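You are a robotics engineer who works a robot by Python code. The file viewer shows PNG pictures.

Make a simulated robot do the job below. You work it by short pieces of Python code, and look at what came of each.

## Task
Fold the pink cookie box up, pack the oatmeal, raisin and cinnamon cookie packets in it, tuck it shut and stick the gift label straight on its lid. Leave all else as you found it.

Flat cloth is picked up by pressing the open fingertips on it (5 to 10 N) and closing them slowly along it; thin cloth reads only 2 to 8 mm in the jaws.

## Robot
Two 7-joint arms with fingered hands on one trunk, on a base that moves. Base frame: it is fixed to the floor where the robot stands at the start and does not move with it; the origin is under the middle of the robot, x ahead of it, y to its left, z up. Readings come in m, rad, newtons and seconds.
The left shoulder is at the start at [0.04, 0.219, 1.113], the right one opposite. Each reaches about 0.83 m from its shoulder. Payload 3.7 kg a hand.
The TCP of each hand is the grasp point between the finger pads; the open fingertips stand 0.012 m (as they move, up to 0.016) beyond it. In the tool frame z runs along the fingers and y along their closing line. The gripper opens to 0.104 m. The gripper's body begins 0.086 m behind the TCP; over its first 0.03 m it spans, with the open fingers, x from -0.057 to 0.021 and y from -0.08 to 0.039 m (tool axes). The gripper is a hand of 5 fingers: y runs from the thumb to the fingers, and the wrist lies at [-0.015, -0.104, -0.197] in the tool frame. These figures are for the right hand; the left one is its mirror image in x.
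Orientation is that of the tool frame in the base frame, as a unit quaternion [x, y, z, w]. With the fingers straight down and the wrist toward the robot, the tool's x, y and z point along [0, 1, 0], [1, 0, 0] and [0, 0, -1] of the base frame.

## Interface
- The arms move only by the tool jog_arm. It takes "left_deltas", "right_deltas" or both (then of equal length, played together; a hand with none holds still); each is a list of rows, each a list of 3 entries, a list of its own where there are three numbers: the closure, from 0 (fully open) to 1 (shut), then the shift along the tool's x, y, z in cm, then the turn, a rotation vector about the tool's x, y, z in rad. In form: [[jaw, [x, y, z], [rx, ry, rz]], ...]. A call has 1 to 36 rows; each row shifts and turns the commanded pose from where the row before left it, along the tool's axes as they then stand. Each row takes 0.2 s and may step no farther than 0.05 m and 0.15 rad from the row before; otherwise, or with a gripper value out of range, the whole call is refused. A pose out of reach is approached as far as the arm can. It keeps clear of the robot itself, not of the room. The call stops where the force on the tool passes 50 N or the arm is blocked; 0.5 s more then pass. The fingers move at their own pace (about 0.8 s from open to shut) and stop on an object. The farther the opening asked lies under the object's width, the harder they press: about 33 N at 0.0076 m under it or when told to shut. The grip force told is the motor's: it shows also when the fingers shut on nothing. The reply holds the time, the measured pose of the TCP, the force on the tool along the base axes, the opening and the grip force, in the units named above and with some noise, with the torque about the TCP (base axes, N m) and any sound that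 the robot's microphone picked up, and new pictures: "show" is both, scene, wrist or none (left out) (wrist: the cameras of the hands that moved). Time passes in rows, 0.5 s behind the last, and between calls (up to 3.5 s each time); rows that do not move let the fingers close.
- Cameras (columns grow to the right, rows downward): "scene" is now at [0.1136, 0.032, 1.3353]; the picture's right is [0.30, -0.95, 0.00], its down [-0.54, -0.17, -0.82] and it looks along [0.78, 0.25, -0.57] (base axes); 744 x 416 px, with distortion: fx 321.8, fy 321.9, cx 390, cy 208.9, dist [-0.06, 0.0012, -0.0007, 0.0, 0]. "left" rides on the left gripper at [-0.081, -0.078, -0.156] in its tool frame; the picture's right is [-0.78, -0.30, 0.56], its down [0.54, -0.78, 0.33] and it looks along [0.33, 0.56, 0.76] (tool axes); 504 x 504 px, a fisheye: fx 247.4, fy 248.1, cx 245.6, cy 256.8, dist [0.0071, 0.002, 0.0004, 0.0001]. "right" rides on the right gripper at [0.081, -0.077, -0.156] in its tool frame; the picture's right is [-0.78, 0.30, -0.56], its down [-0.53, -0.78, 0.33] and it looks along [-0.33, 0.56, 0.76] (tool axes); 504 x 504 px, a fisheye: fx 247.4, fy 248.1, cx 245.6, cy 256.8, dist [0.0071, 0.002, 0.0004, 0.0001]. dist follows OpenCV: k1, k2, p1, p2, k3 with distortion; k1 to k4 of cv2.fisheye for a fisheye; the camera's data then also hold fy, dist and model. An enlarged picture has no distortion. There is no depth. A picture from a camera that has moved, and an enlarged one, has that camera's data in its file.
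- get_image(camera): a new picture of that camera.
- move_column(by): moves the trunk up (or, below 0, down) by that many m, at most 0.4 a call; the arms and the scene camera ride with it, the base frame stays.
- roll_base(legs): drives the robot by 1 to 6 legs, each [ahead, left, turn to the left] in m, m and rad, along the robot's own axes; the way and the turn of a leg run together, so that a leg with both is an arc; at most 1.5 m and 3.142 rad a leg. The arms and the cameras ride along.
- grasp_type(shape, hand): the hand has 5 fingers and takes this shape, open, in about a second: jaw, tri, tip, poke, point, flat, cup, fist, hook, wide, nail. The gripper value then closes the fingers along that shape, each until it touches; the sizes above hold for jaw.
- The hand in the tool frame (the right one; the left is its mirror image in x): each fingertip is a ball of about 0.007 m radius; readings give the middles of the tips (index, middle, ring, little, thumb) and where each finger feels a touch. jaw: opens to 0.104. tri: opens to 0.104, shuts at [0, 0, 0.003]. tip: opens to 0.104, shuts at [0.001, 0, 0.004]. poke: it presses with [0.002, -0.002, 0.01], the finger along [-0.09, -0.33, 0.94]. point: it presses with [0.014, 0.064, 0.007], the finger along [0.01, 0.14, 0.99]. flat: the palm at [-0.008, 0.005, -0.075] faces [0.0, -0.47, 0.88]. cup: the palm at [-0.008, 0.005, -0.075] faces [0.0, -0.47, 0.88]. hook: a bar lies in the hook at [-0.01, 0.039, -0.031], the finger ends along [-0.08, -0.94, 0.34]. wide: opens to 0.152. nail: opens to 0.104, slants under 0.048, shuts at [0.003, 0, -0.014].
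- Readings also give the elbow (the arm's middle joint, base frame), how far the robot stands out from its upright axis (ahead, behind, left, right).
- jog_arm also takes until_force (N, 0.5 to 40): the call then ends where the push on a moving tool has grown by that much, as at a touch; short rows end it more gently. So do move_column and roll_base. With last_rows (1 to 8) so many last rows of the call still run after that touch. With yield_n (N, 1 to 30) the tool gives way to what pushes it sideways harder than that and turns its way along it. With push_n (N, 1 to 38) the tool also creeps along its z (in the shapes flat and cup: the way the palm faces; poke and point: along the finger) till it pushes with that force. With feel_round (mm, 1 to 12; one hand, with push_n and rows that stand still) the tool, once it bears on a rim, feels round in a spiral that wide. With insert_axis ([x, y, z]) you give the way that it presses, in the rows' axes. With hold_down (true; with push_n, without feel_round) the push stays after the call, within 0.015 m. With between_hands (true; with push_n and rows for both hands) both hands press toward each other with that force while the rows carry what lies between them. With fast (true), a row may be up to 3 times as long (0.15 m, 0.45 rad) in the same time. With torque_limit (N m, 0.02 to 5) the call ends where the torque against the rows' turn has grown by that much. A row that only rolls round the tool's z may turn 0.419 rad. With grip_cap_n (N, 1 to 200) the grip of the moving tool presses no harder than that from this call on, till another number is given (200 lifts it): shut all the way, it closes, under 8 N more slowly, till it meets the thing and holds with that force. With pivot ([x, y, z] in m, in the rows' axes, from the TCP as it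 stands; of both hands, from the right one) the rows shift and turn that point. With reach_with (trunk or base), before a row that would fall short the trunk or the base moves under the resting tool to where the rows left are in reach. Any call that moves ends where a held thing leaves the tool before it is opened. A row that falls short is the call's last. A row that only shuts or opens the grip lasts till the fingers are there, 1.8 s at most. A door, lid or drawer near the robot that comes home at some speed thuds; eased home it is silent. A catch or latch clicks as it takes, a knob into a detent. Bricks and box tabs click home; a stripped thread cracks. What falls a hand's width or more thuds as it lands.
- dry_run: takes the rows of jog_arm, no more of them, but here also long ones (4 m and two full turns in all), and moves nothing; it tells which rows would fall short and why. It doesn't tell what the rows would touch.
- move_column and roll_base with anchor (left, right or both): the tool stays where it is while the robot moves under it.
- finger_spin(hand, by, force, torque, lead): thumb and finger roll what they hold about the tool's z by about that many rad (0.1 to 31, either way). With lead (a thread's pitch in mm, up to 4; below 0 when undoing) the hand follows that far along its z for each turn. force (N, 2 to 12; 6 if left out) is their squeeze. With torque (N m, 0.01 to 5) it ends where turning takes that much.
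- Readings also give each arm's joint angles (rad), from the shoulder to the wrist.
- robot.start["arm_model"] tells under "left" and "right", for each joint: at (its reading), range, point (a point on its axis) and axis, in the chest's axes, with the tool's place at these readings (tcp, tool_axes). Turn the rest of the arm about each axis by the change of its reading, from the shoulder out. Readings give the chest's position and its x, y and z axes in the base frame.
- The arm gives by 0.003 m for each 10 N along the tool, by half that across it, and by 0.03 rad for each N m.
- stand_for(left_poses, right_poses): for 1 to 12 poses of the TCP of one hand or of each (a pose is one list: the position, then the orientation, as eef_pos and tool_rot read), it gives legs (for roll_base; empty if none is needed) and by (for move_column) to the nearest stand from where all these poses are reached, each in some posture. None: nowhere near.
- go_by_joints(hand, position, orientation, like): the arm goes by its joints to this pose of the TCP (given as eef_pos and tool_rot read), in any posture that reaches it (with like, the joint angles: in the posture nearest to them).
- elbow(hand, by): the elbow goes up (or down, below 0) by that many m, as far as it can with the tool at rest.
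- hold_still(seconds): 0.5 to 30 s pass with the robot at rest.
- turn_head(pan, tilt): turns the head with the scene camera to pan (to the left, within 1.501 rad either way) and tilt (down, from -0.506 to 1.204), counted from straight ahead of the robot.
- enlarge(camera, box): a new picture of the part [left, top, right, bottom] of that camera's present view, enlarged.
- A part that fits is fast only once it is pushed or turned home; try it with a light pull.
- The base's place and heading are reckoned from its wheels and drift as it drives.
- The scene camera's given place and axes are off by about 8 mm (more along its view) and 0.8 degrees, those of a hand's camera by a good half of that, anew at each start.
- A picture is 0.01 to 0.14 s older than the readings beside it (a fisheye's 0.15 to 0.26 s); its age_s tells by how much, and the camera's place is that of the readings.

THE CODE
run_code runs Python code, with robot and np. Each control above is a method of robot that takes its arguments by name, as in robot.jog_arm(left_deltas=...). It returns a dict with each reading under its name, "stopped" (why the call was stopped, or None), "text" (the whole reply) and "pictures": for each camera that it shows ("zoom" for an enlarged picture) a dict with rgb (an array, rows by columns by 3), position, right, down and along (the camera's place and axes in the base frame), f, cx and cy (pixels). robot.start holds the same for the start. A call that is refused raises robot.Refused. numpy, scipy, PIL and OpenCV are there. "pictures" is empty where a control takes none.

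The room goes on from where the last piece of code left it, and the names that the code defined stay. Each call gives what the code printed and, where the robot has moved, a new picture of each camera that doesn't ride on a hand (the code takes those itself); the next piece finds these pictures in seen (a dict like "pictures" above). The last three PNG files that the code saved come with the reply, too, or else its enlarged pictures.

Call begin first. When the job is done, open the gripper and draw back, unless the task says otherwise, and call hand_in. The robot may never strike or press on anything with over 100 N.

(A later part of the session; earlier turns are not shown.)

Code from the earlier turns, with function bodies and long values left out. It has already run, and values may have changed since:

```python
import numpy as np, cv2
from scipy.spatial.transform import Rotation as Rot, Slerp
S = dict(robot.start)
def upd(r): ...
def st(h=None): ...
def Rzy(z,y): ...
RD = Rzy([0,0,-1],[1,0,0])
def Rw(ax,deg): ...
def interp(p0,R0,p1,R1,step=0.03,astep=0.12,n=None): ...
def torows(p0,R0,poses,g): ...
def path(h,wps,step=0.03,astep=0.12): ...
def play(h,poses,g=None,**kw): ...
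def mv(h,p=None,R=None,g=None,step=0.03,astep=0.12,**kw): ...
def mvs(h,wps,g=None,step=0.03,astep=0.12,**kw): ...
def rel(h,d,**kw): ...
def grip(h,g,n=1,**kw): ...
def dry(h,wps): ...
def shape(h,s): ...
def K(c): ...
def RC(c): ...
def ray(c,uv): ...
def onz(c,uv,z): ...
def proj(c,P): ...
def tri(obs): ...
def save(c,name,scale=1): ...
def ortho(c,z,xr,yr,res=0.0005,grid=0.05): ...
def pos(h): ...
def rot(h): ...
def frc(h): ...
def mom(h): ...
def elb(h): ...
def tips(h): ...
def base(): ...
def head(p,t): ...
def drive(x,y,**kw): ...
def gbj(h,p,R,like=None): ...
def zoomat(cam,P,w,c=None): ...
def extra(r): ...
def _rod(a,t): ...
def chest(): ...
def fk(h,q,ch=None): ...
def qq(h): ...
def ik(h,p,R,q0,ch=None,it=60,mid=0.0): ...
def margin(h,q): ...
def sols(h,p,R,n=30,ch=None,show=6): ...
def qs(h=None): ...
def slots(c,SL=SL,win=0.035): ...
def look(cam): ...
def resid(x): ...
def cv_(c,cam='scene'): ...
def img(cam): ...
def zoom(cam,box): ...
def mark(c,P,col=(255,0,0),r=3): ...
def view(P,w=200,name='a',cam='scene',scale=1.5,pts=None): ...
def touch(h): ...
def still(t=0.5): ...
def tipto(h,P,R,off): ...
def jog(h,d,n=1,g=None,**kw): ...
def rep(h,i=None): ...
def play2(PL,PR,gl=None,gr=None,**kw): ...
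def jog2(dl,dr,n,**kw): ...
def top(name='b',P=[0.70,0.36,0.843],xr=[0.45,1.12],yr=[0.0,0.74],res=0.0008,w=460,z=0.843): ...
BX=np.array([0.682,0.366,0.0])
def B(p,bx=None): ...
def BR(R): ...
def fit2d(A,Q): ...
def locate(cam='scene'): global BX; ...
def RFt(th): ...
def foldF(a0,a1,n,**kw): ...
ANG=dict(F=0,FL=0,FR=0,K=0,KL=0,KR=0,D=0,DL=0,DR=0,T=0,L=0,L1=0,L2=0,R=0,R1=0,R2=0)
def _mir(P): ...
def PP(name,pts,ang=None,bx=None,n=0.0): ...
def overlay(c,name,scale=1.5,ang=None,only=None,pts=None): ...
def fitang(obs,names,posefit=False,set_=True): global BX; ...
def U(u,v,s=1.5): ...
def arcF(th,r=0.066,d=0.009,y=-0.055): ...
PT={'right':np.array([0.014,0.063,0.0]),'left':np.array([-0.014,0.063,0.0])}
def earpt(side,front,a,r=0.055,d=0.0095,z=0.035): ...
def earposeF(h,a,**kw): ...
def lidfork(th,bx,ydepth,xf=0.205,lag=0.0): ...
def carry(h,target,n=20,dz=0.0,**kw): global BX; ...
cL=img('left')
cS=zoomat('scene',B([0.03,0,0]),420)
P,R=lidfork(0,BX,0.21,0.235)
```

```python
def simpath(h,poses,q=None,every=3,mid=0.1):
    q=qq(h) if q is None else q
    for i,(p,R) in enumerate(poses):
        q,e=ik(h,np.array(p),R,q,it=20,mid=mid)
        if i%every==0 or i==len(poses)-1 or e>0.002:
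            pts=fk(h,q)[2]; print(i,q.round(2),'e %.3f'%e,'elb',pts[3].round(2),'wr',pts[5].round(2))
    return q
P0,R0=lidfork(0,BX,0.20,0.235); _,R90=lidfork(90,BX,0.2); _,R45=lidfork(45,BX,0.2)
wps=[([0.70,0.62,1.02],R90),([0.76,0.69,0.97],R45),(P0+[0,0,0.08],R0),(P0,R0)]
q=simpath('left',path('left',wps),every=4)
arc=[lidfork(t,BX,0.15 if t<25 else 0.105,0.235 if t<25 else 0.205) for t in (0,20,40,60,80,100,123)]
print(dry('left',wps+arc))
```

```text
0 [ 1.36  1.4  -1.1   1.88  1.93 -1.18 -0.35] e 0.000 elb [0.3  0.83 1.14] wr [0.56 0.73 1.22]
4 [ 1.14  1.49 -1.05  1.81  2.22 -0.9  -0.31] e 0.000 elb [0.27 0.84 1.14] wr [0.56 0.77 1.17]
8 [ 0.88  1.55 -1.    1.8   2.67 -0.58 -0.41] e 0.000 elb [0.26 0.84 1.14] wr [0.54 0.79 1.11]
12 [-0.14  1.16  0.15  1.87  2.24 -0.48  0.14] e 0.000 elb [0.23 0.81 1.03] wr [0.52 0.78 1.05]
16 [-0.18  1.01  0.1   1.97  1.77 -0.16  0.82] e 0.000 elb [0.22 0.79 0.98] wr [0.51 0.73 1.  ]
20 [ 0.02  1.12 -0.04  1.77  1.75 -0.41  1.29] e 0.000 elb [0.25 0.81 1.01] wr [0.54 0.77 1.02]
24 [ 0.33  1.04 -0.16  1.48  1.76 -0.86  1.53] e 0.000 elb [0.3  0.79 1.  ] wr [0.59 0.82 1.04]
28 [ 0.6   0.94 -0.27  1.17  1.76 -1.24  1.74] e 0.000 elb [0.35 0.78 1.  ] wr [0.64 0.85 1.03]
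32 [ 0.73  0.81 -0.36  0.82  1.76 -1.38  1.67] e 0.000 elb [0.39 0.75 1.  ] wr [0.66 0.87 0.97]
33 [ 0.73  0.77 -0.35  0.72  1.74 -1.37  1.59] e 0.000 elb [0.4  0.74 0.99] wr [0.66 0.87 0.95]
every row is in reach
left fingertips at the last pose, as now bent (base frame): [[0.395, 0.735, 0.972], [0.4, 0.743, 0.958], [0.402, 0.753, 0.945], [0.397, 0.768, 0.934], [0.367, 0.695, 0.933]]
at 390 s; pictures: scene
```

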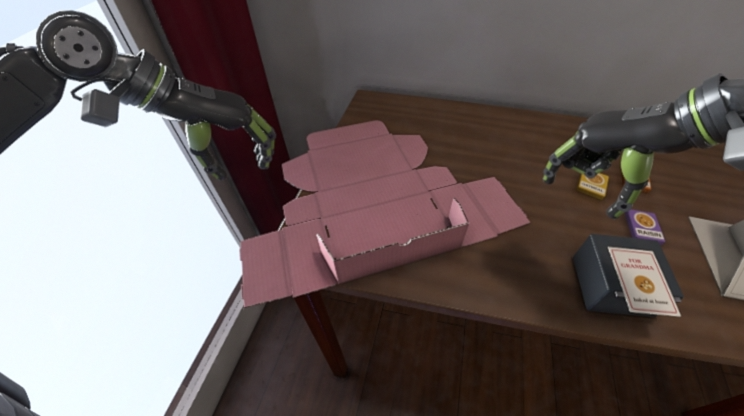

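```python
RRs=BR(Rw('z',65)*RD); P=B([-0.005,-0.02,0.011])
print(dry('right',[(P+[0,0,0.14],RRs),(P,RRs)]).split('\n')[0])
r=mvs('right',[(P+[0,0,0.14],RRs),(P+[0,0,0.008],RRs)])
r=grip('right',0.3,n=8,push_n=20,hold_down=True); rep('right')
grip('left',0.62)
r=mvs('left',wps[:3],step=0.02,astep=0.09); st('left'); qs('left'); print(S['stands out'])
save(img('left'),'a',1.6)
```

```text
every row is in reach
right p [0.6967 0.391  0.8541] F [-3.  -3.3 21.3] tip [[0.6914, 0.4333, 0.85], [0.7027, 0.347, 0.8507]] right: [[0.0026, 0.047, 0.0112], -, -, -, [0.0038, -0.0517, 0.0116]]
left p [0.7788 0.708  0.9215] x [-0.85 -0.53 -0.01] y [ 0.01  0.   -1.  ] z [ 0.53 -0.85  0.  ] F [ 0.0807  0.183  -0.1   ] gap 0.0397 gf 0.1 jaw
left [ 0.714  0.773 -0.098  0.967  1.548 -1.539  1.824] elbow [0.3975 0.7477 0.9902]
[0.606, 0.354, 0.613, 0.331]
at 409 s; pictures: scene, a.png
```

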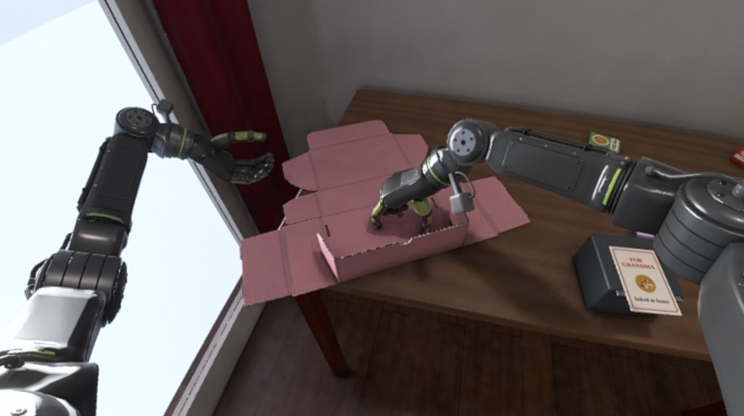

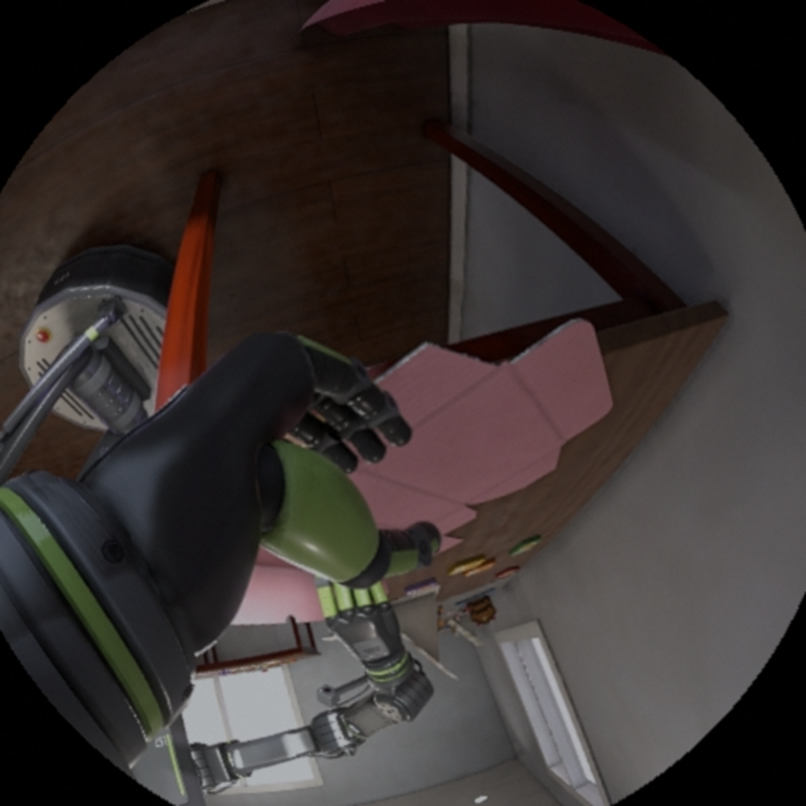

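```python
def lidfork2(th,ydepth,xf,off=0.021,lag=0.0):
    P=PP('D',(xf,ydepth),{'K':th,'D':0},n=off); t2=np.radians(th+lag)
    return P,BR(Rzy([0,-1,0],[np.sin(t2),0,-np.cos(t2)]))
r=mv('left',P0,R0,step=0.01,until_force=4); rep('left')
P1,_=lidfork(0,BX,0.15,0.235)
r=mv('left',P1,R0,step=0.008,until_force=4); rep('left')
r=play('left',[(P1+[0,0,0.01],R0)]+[lidfork2(t,0.15-0.015*t/30,0.235) for t in np.linspace(0,30,10)]); still(0.5); rep('left'); rep('right')
cS=img('scene'); overlay(zoomat('scene',B([0.1,0.05,0.05]),330,cS),'a',ang={'K':25}); save(img('left'),'b',1.6)
```

```text
left p [0.7812 0.7037 0.8412] F [-0.7 -0.3  0.2] tip [[0.7881, 0.703, 0.814], [0.783, 0.7011, 0.8692]] 
left p [0.8094 0.664  0.8412] F [-0.2 -1.   1.1] tip [[0.8163, 0.6634, 0.814], [0.8112, 0.6614, 0.8692]] 
left p [0.7889 0.6329 0.9375] F [ 0.7  1.6 -1.8] tip [[0.8055, 0.6392, 0.9172], [0.7789, 0.6229, 0.9619]] left: [-, [0.0105, 0.0207, 0.0039], [0.0276, 0.0219, -0.0002], -, -]
right p [0.6963 0.392  0.8541] F [-0.4 -1.7 20.3] tip [[0.6908, 0.4347, 0.8503], [0.7008, 0.3469, 0.8506]] right: [[0.002, 0.0486, 0.0115], -, -, -, [0.0048, -0.0498, 0.0108]]
at 418 s; pictures: scene, a.png, b.png
```

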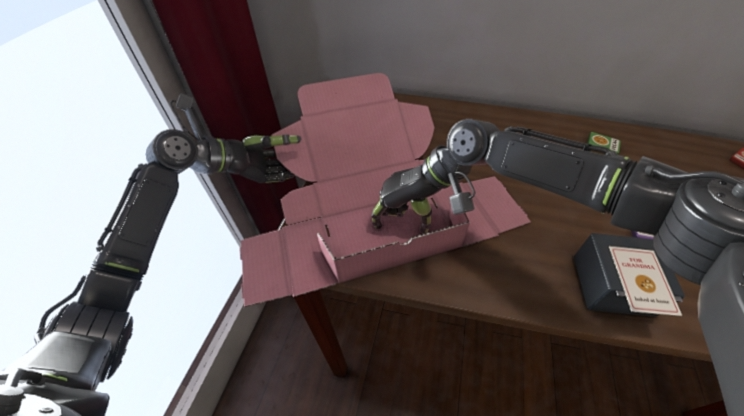

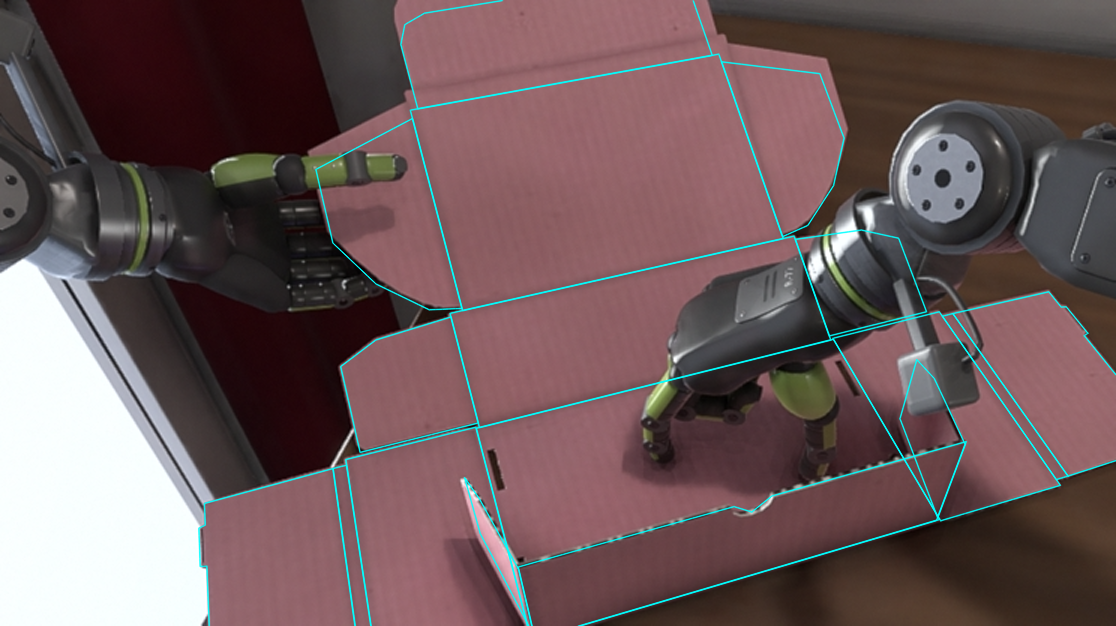

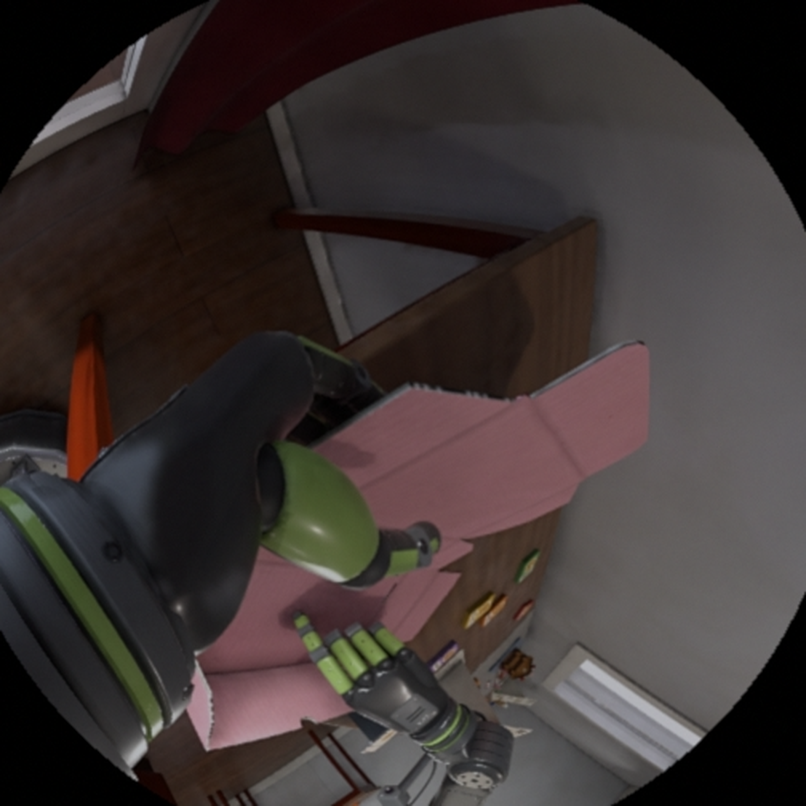

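```python
r=play('left',[lidfork2(t,np.interp(t,[30,50],[0.135,0.108]),np.interp(t,[30,55],[0.235,0.21])) for t in np.linspace(33,82,16)]); still(0.5); rep('left'); rep('right')
cS=img('scene'); overlay(zoomat('scene',B([0.05,0.0,0.1]),400,cS),'a',ang={'K':78})
r=play('left',[lidfork2(t,0.108,0.21,off=0.021*(t-46)/36) for t in np.linspace(78,46,8)]); rep('left')
cS=img('scene'); overlay(zoomat('scene',B([0.05,0.0,0.1]),400,cS),'b',ang={'K':44})
RH=BR(Rw('z',0)*RD); P=B([0.0,-0.245,0.011]); print(P)
print(dry('right',[(pos('right')+[0,0,0.13],rot('right')),(P+[0,0,0.12],RH),(P,RH)]).split('\n')[0])
```

```text
left p [0.6917 0.5436 0.9778] F [ 2.2  1.2 -0.2] tip [[0.7176, 0.5552, 0.9807], [0.6699, 0.5261, 0.9815]] left: [-, [0.0132, 0.0198, 0.0037], [0.0278, 0.0221, 0.0001], -, -]
right p [0.6961 0.392  0.854 ] F [ 0.1 -1.6 18.8] tip [[0.6909, 0.4345, 0.8496], [0.7004, 0.3473, 0.8507]] right: [[0.0028, 0.0478, 0.0114], -, -, -, [0.0035, -0.0501, 0.0112]]
left p [0.7719 0.5937 0.937 ] F [-0.2 -0.  -0.4] tip [[0.7938, 0.602, 0.9208], [0.7566, 0.5805, 0.9566]] 
[0.8186 0.2043 0.854 ]
every row is in reach
at 424 s; pictures: scene, a.png, b.png
```

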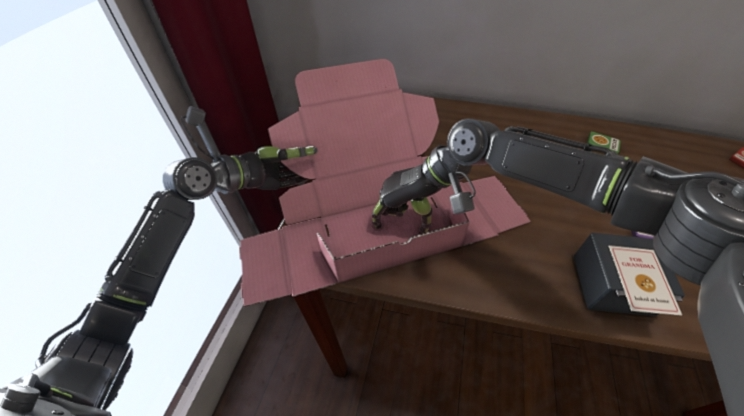

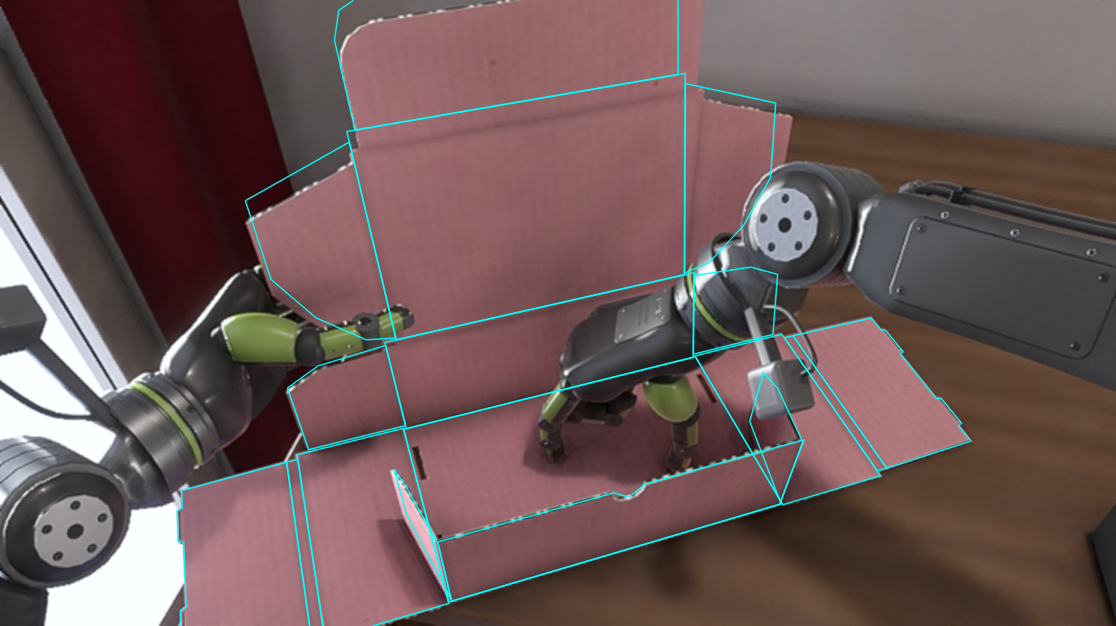

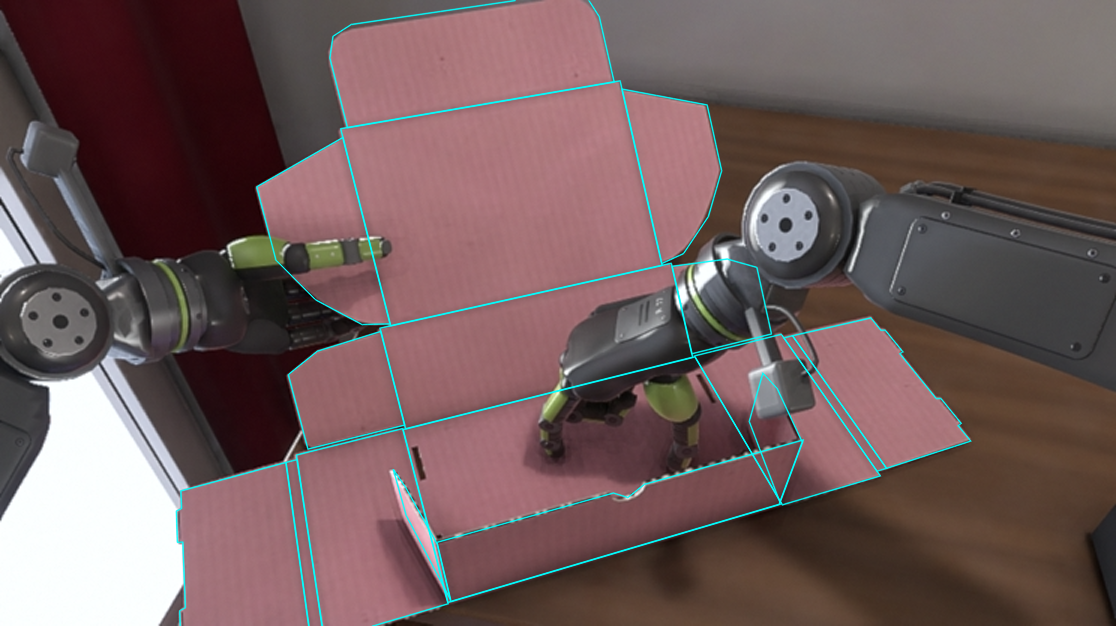

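```python
ANG['K']=44
RH=BR(Rw('z',28)*RD); P=B([-0.012,-0.246,0.011])
r=jog('right',[0,0,0.13],6)
grip('right',0.2)
r=mvs('right',[(P+[0,0,0.13],RH),(P+[0,0,0.008],RH)])
r=grip('right',0.2,n=10,push_n=30,hold_down=True); rep('right')
def lag(t): return -max(0,t-85)*0.4
r=play('left',[lidfork2(t,0.108,0.21,off=0.021*min(1,(t-46)/20),lag=lag(t)) for t in np.linspace(50,112,16)]); still(0.5); rep('left'); rep('right')
cS=img('scene'); overlay(zoomat('scene',B([0.0,0.0,0.1]),460,cS),'a',ang={'K':108,'D':8}); cR=img('right'); overlay(cR,'b',2,ang={'K':108,'D':8})
```

```text
right p [0.811  0.2069 0.8539] F [ 1.5  3.4 28.8] tip [[0.8337, 0.2467, 0.8485], [0.789, 0.1681, 0.851]] right: [[0.003, 0.0514, 0.0109], -, -, -, [0.0035, -0.0498, 0.0112]]
left p [0.6366 0.5071 0.9567] F [0.8 1.3 1.2] tip [[0.6606, 0.5176, 0.9685], [0.6151, 0.4897, 0.9512]] left: [-, -, [0.0287, 0.0209, 0.0003], [0.0439, 0.0248, -0.0124], -]
right p [0.8107 0.2066 0.8536] F [ 1.8  2.9 27.8] tip [[0.8335, 0.2464, 0.848], [0.7898, 0.1671, 0.8499]] right: [[0.0027, 0.0511, 0.0107], -, -, -, [0.0031, -0.0501, 0.0109]]
at 437 s; pictures: scene, a.png, b.png
```

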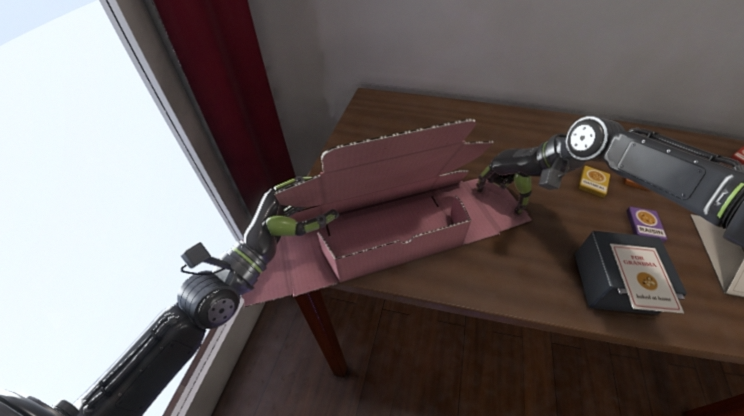

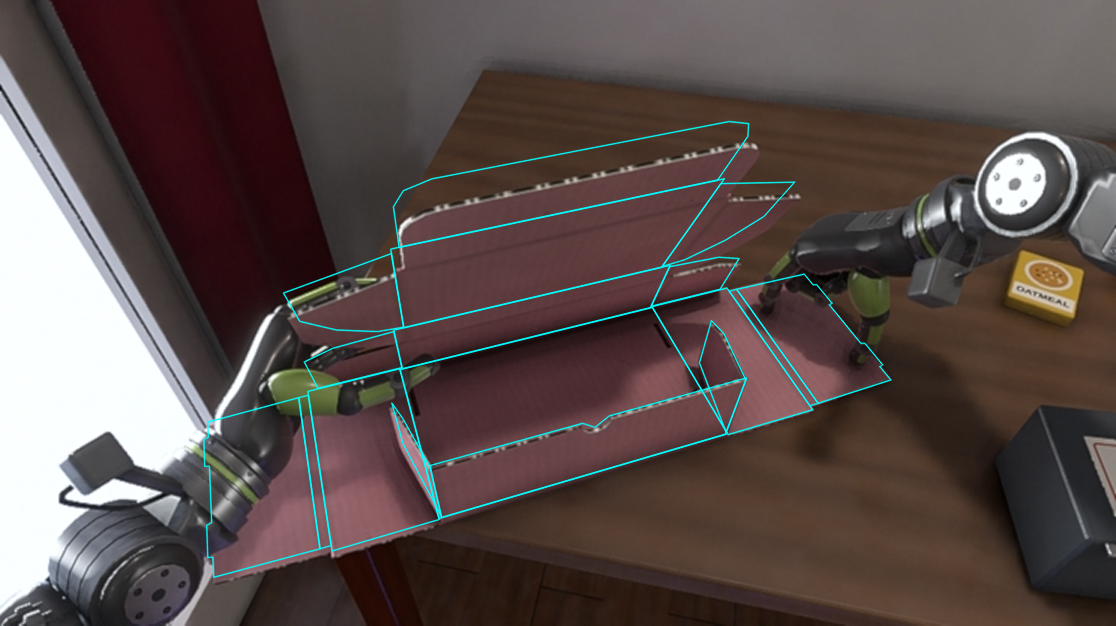

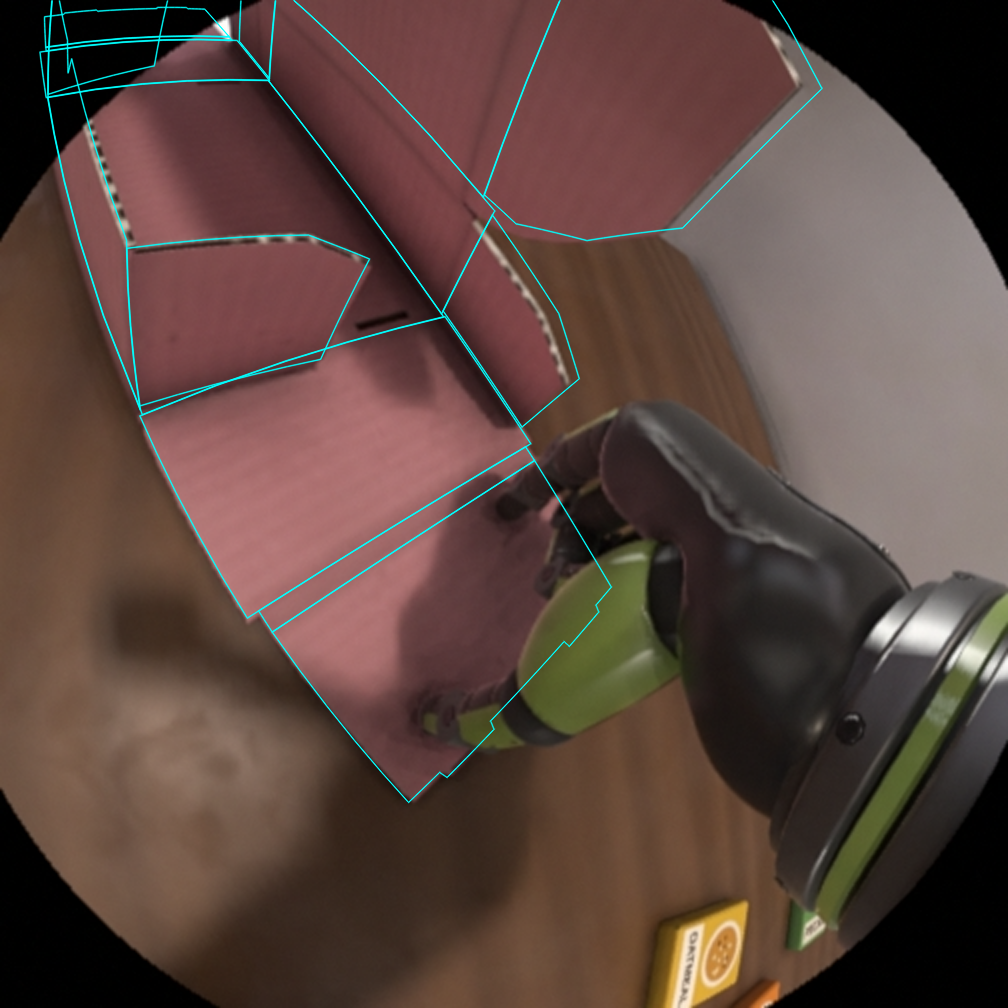

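```python
ANG['K']=110
fitang([(cR,U(476,222,2),'KR',(0.152,-0.118)),(cR,U(567,383,2),'KR',(0.136,-0.19)),(cR,U(800,85,2),'DR',(0.273,-0.178))],['K','D'])
r=play('left',[lidfork2(t,0.108,0.21,lag=lag(t)) for t in np.linspace(115,120,3)]); still(0.5); rep('left')
cR=img('right'); overlay(cR,'a',2,ang={'K':122})
r=play('left',[lidfork2(t,0.108,0.21,off=0.021*np.clip((t-88)/20,0,1),lag=lag(t)) for t in np.linspace(116,88,8)]); still(0.5); rep('left')
cR2=img('right'); overlay(cR2,'b',2,ang={'K':89,'D':0})
cS=img('scene'); overlay(zoomat('scene',B([0.0,0.0,0.1]),460,cS),'c',ang={'K':89,'D':0})
```

```text
{'K': 114.1, 'D': 3.5} box [0.6882 0.4118] yaw 32.2 res mm [1.  0.6 0.4]
left p [0.6222 0.4972 0.9483] F [0.6 2.4 2. ] tip [[0.6455, 0.5069, 0.962], [0.6009, 0.4803, 0.9407]] left: [-, -, -, [0.0438, 0.0249, -0.0124], -]
left p [0.7031 0.5465 0.9726] F [ 0.3 -0.5  0.1] tip [[0.729, 0.558, 0.9774], [0.6812, 0.529, 0.9743]]
at 442 s; pictures: scene, a.png, b.png, c.png
```

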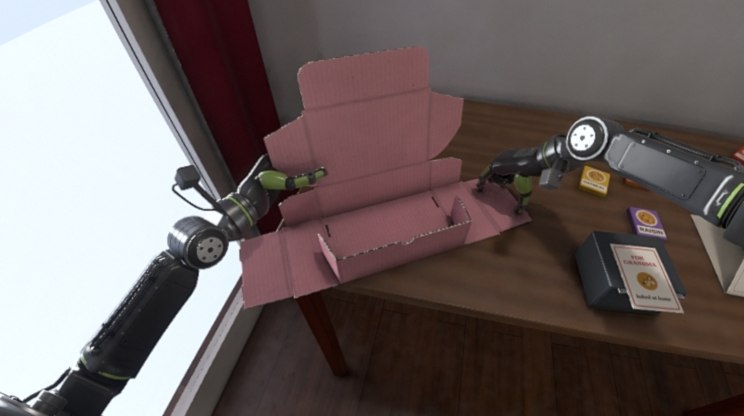

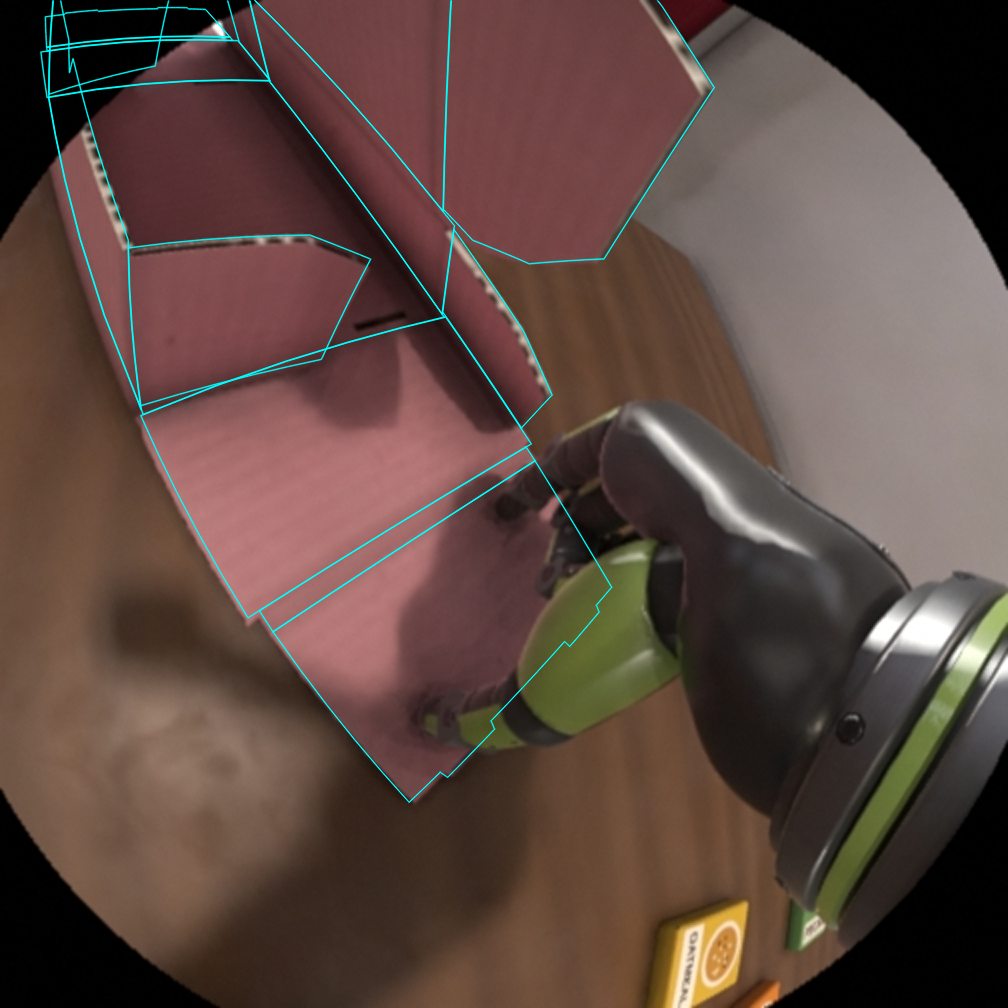

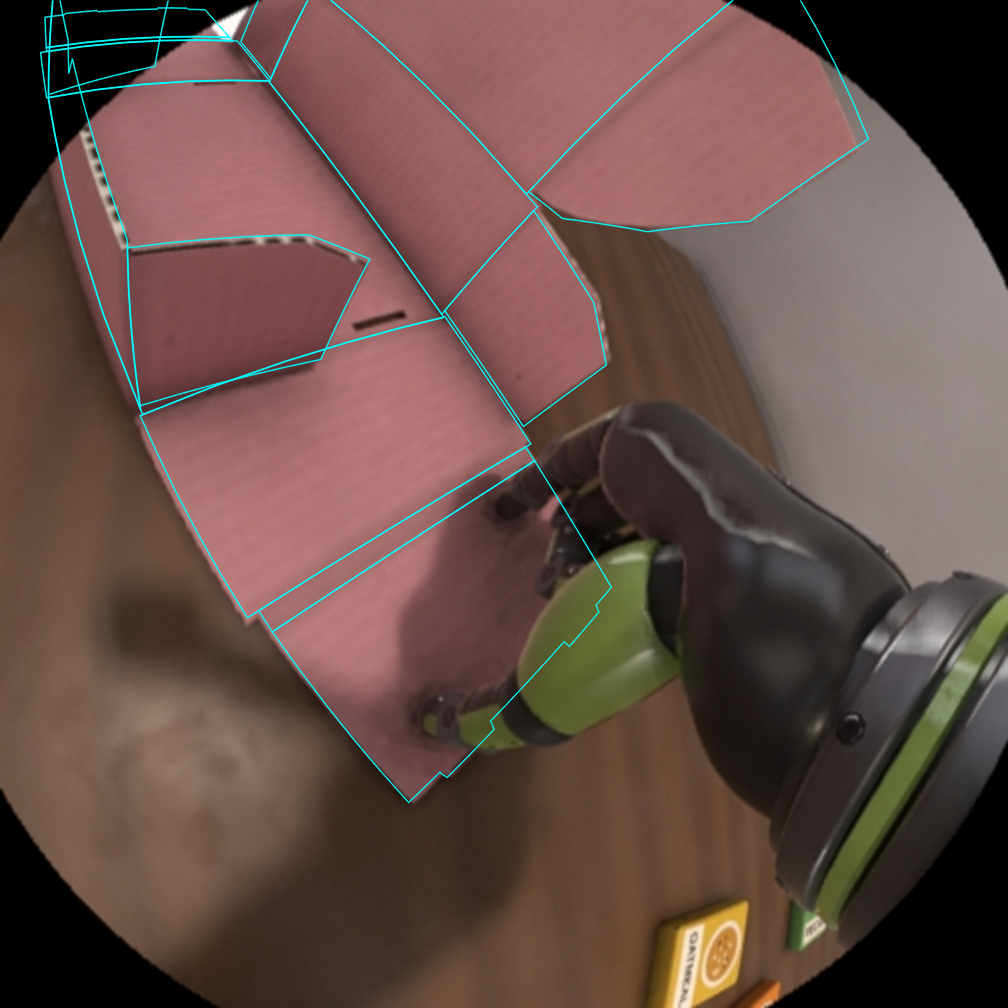

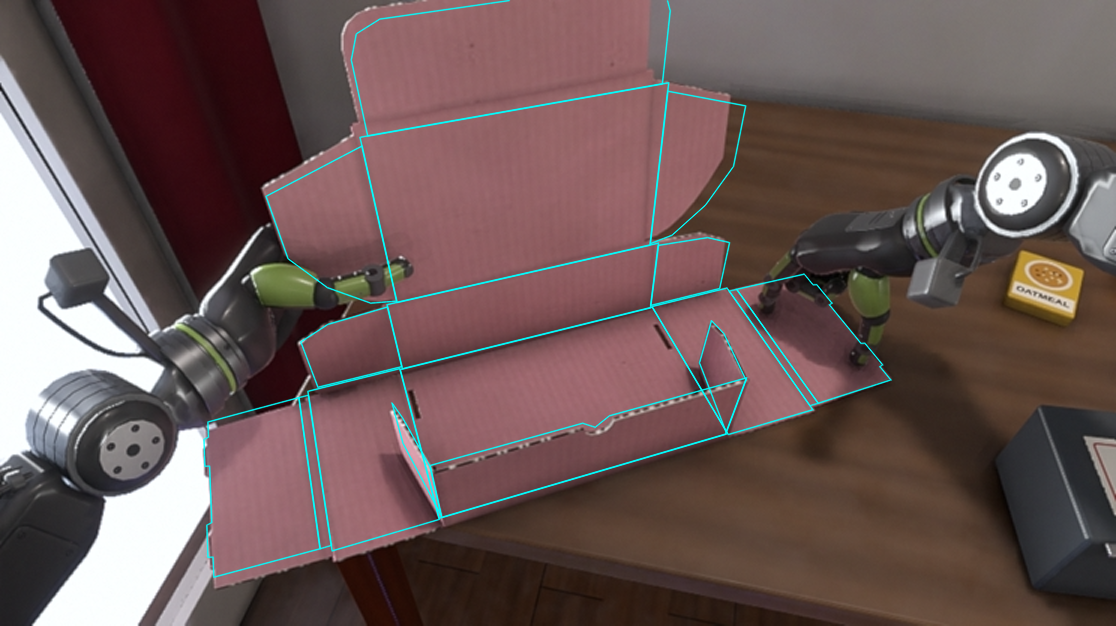

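```python
ANG['K']=87; ANG['D']=-2
r=grip('right',0.2,n=3,push_n=24,hold_down=True)
r=mv('left',pos('left')+BR(Rot.identity()).apply([0,0.11,0]),None,step=0.02)
shape('left','point'); grip('left',0.0)
def earposeK(h,a,**kw):
    s=1 if h=='left' else -1
    R=BR(Rw('z',-s*70)*Rw('y',-20)*RD)
    kw.setdefault('z',0.052); kw.setdefault('r',0.057)
    return (tipto(h,earpt('L' if s>0 else 'R',False,a,**kw),R,PT[h]),R)
p,R=earposeK('left',-16); out=BR(Rot.identity()).apply([0,0.05,0.03])
wps=[(p+out+BR(Rot.identity()).apply([-0.02,0.0,0.04]),R),(p+out,R),(p,R)]
print(dry('left',wps+[earposeK('left',a) for a in (30,60,90,120)]).split('\n')[0])
q=simpath('left',path('left',wps),every=3)
```

```text
every row is in reach
0 [-0.8   1.33  0.32  1.98  0.94  0.33  1.76] e 0.000 elb [0.19 0.83 1.08] wr [0.45 0.76 0.97]
3 [-0.89  1.34  0.5   1.9   0.26  0.38  2.15] e 0.000 elb [0.19 0.83 1.09] wr [0.46 0.8  0.99]
6 [-0.86  1.32  0.59  1.86 -0.31  0.48  2.4 ] e 0.000 elb [0.19 0.83 1.09] wr [0.47 0.82 1.02]
9 [-0.76  1.3   0.63  1.86 -0.73  0.62  2.5 ] e 0.000 elb [0.19 0.83 1.08] wr [0.48 0.82 1.05]
12 [-0.64  1.26  0.64  1.9  -1.07  0.78  2.5 ] e 0.000 elb [0.19 0.83 1.06] wr [0.48 0.81 1.08]
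15 [-0.51  1.24  0.53  1.9  -1.24  0.84  2.39] e 0.000 elb [0.2  0.82 1.05] wr [0.49 0.81 1.07]
18 [-0.04  1.41 -0.23  1.85 -1.13  0.5   2.33] e 0.000 elb [0.24 0.84 1.09] wr [0.52 0.77 1.02]
at 446 s; pictures: scene
```

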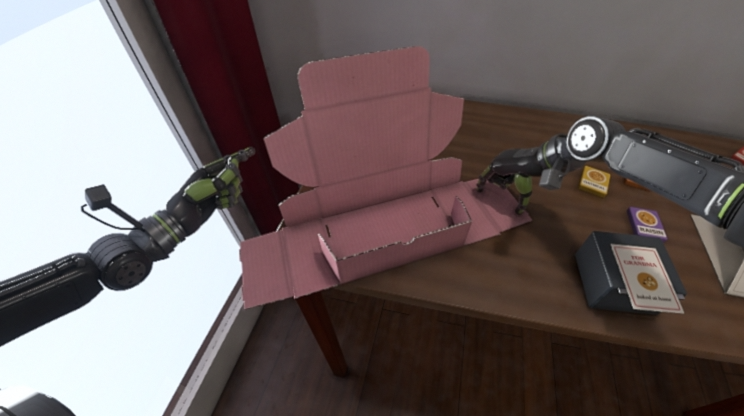

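```python
def tpath(h,off,wps,step=0.02,astep=0.1):
    off=np.array(off,float); P0,R0=pos(h)+rot(h).apply(off),rot(h); out=[]
    for P1,R1 in wps:
        P1=P0 if P1 is None else np.array(P1,float); R1=R0 if R1 is None else R1
        out+=[(P-R.apply(off),R) for P,R in interp(P0,R0,P1,R1,step,astep)]; P0,R0=P1,R1
    return out
def inB(P): return Rot.from_rotvec([0,0,-BX[2]]).apply(np.array(P)-[BX[0],BX[1],0.843])
print(inB(tips('left')))
r=play('left',tpath('left',PT['left'],[(B([0.10,0.235,0.11]),R),(B([0.102,0.225,0.06]),R)])); print(inB(tips('left'))); qs('left')
r=mv('left',p,R,step=0.01,until_force=3); rep('left',0)
r=play('left',[earposeK('left',a) for a in np.linspace(-8,70,12)]); rep('left',0)
cS=img('scene'); overlay(zoomat('scene',B([0.0,0.1,0.06]),240,cS),'a',ang={'KL':70})
```

```text
[[0.1452 0.2136 0.1385]
 [0.0782 0.2736 0.1181]
 [0.0754 0.2801 0.1045]
 [0.0734 0.2836 0.0916]
 [0.1176 0.243  0.1447]]
[[0.0987 0.2271 0.0574]
 [0.0935 0.3126 0.0914]
 [0.105  0.3212 0.0968]
 [0.1164 0.3278 0.0997]
 [0.082  0.2596 0.0756]]
left [-0.785  1.393  0.538  1.834 -0.939  0.595  2.11 ] elbow [0.2108 0.8347 1.0978]
left p [0.6455 0.6561 0.8733] F [-0.6 -0.4 -0.1] tip [0.6836 0.6091 0.8944] 
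left p [0.5946 0.5986 0.8725] F [ 0.6  0.8 -0.3] tip [0.6324 0.5515 0.8938] left: [[-0.0193, 0.0684, 0.0048], -, -, -, -]
at 458 s; pictures: scene, a.png
```

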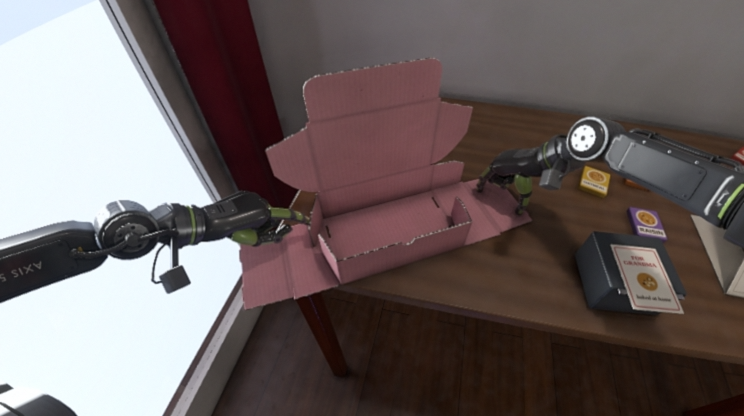

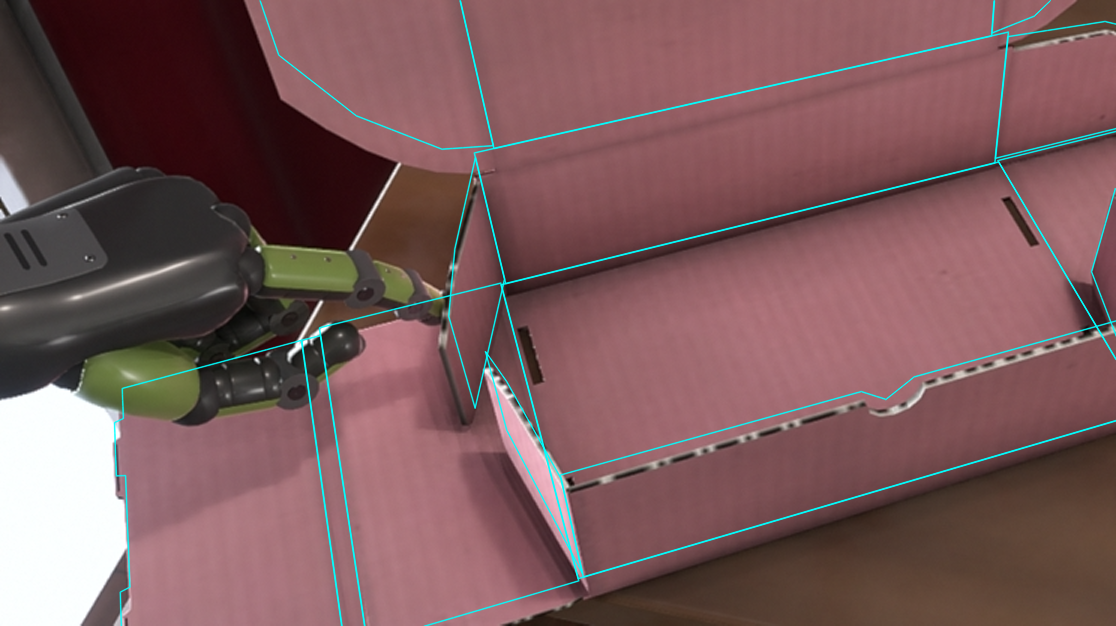

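```python
BX=BX+np.array([-0.003,-0.002,0.006])
r=play('left',[earposeK('left',a) for a in np.linspace(76,121,8)]); still(0.5); rep('left',0)
cS=img('scene'); overlay(zoomat('scene',B([0.0,0.1,0.06]),240,cS),'a',ang={'KL':120})
r=play('left',[earposeK('left',a) for a in np.linspace(114,62,7)]); rep('left',0)
r=mv('left',pos('left')+BR(Rot.identity()).apply([-0.02,0.05,0.03]),None)
cS=zoomat('scene',B([0.0,0.0,0.05]),340); overlay(cS,'b',ang={'KL':85})
```

```text
left p [0.6124 0.5509 0.8749] F [-0.8 -0.4  0.3] tip [0.6505 0.5032 0.8965] left: [[-0.0099, 0.0696, 0.0053], -, -, -, -]
left p [0.5903 0.5997 0.875 ] F [-0.2  0.3 -0.2] tip [0.6284 0.5534 0.8958]
at 463 s; pictures: scene, a.png, b.png
```

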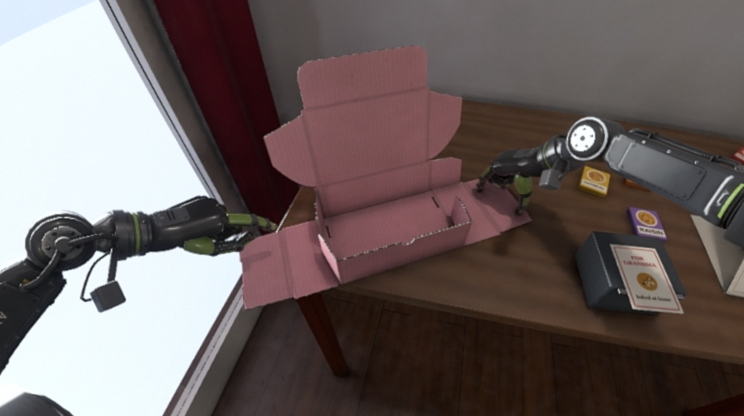

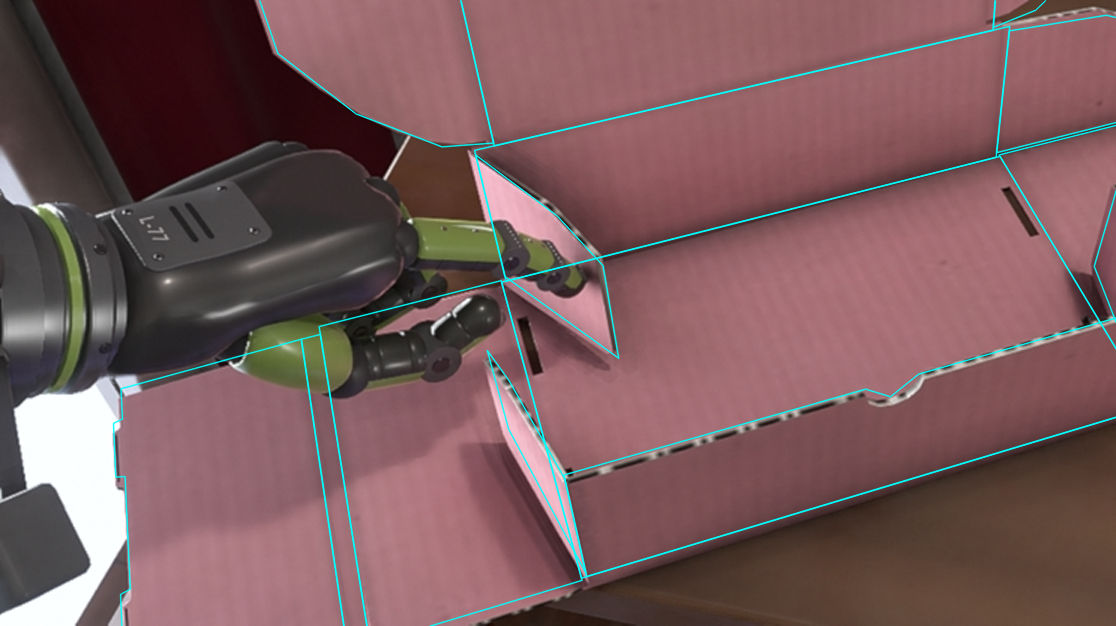

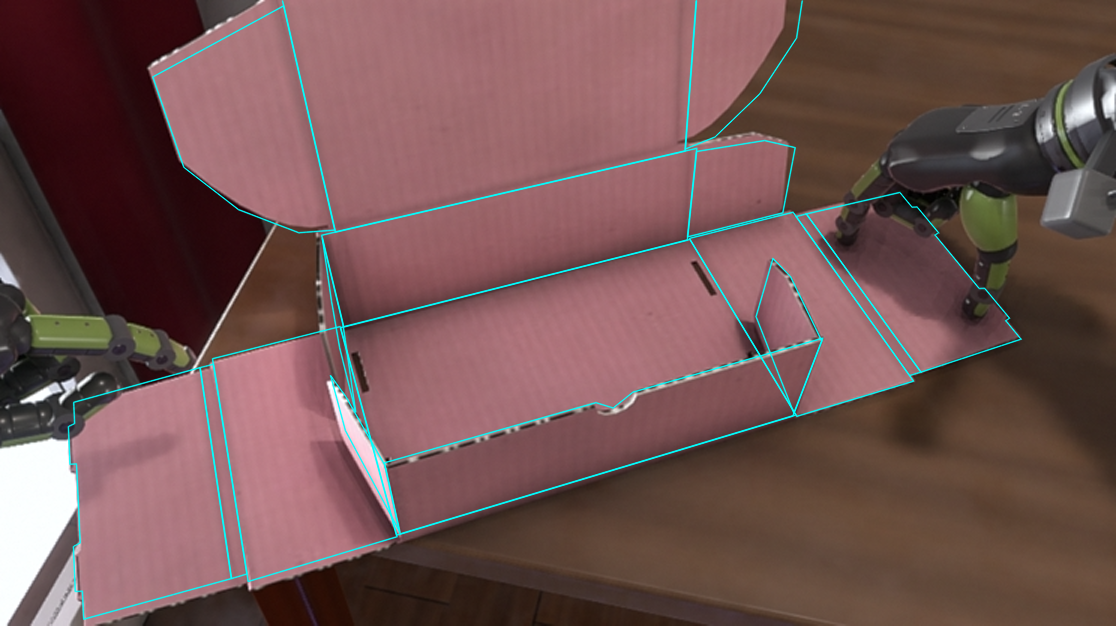

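```python
ANG['KL']=80
fitang([(cS,U(703,277),'B',(0.0405,-0.1143)),(cS,U(361,372),'B',(0.0405,0.1143)),(cS,U(1020,339),'R2',(-0.071,-0.2805)),(cS,U(248,588),'L',(-0.0775,0.199)),(cS,U(821,341),'F',(-0.1545,-0.118)),(cS,U(388,466),'F',(-0.1545,0.118)),(cS,U(752,132),'KR',(0.148,-0.166)),(cS,U(319,233),'KL',(0.152,0.118)),(cS,U(149,69),'DL',(0.273,0.178))],['F','K','D'],True)
RLn=Rw('z',-45)*RD; p=np.array([0.56,0.60,1.04])
r=mv('left',p,RLn); qs('left')
so=sols('left',p,RLn)
def jpath(h,q1):
    q0=qq(h)
    for s in np.linspace(0,1,9):
        t,Rr,pts,_=fk(h,q0+(q1-q0)*s); print(t.round(3),'elb',pts[3].round(3),'wr',pts[5].round(3))
q1,e=ik('left',p,RLn,[1.0,1.3,-1.0,2.1,1.5,-1.0,0.0]); print(q1,e); jpath('left',q1)
for yw in (70,55):
    R=BR(Rw('z',yw)*Rw('y',-20)*RD); pp=tipto('right',earpt('R',False,-16,z=0.052,r=0.057),R,PT['right']); print(yw); sols('right',pp,R,n=10,show=2)
```

```text
{'F': 86.5, 'K': 78.4, 'D': 5.9} box [0.6832 0.4093] yaw 33.1 res mm [1.4 0.4 0.9 0.6 1.7 1.3 1.5 1.6 0.4]
left [-0.421  1.67   0.726  2.169 -1.232  1.133  3.   ] elbow [0.2599 0.8366 1.1768]
[ 0.81  1.45 -0.41  2.17  1.81 -1.31 -0.11] m 0.35 elbow [0.27 0.84 1.12]
[-0.15  1.68  0.43  2.17  1.93 -1.1  -0.18] m 0.35 elbow [0.25 0.84 1.18]
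[ 0.09  2.09 -0.06  2.17 -0.82  0.72  2.67] m 0.33 elbow [0.23 0.8  1.3 ]
[ 0.04  2.33 -0.18  2.17 -0.42  0.57  2.31] m 0.23 elbow [0.24 0.75 1.36]
[ 2.52 -0.33  2.2   2.17 -1.76 -1.41 -2.33] m 0.08 elbow [0.43 0.44 1.38]
[ 2.46 -0.36  2.14  2.17  1.41  1.48  0.8 ] m 0.04 elbow [0.44 0.43 1.37]
[ 1.1873  1.5032 -0.8202  2.167   1.8433 -1.2481 -0.1256] 1.2112487217723682e-05
[0.561 0.595 1.042] elb [0.259 0.837 1.177] wr [0.499 0.679 1.24 ]
[0.569 0.53  1.099] elb [0.252 0.838 1.173] wr [0.494 0.687 1.24 ]
[0.593 0.504 1.176] elb [0.247 0.839 1.167] wr [0.491 0.692 1.239]
[0.63  0.523 1.239] elb [0.244 0.84  1.161] wr [0.489 0.696 1.237]
[0.672 0.572 1.259] elb [0.244 0.84  1.154] wr [0.488 0.698 1.236]
[0.698 0.619 1.223] elb [0.247 0.84  1.148] wr [0.489 0.698 1.235]
[0.691 0.637 1.153] elb [0.252 0.84  1.144] wr [0.491 0.695 1.234]
[0.642 0.625 1.081] elb [0.259 0.839 1.142] wr [0.494 0.691 1.235]
[0.56 0.6  1.04] elb [0.266 0.839 1.142] wr [0.497 0.684 1.237]
70
55
at 465 s; pictures: scene
```

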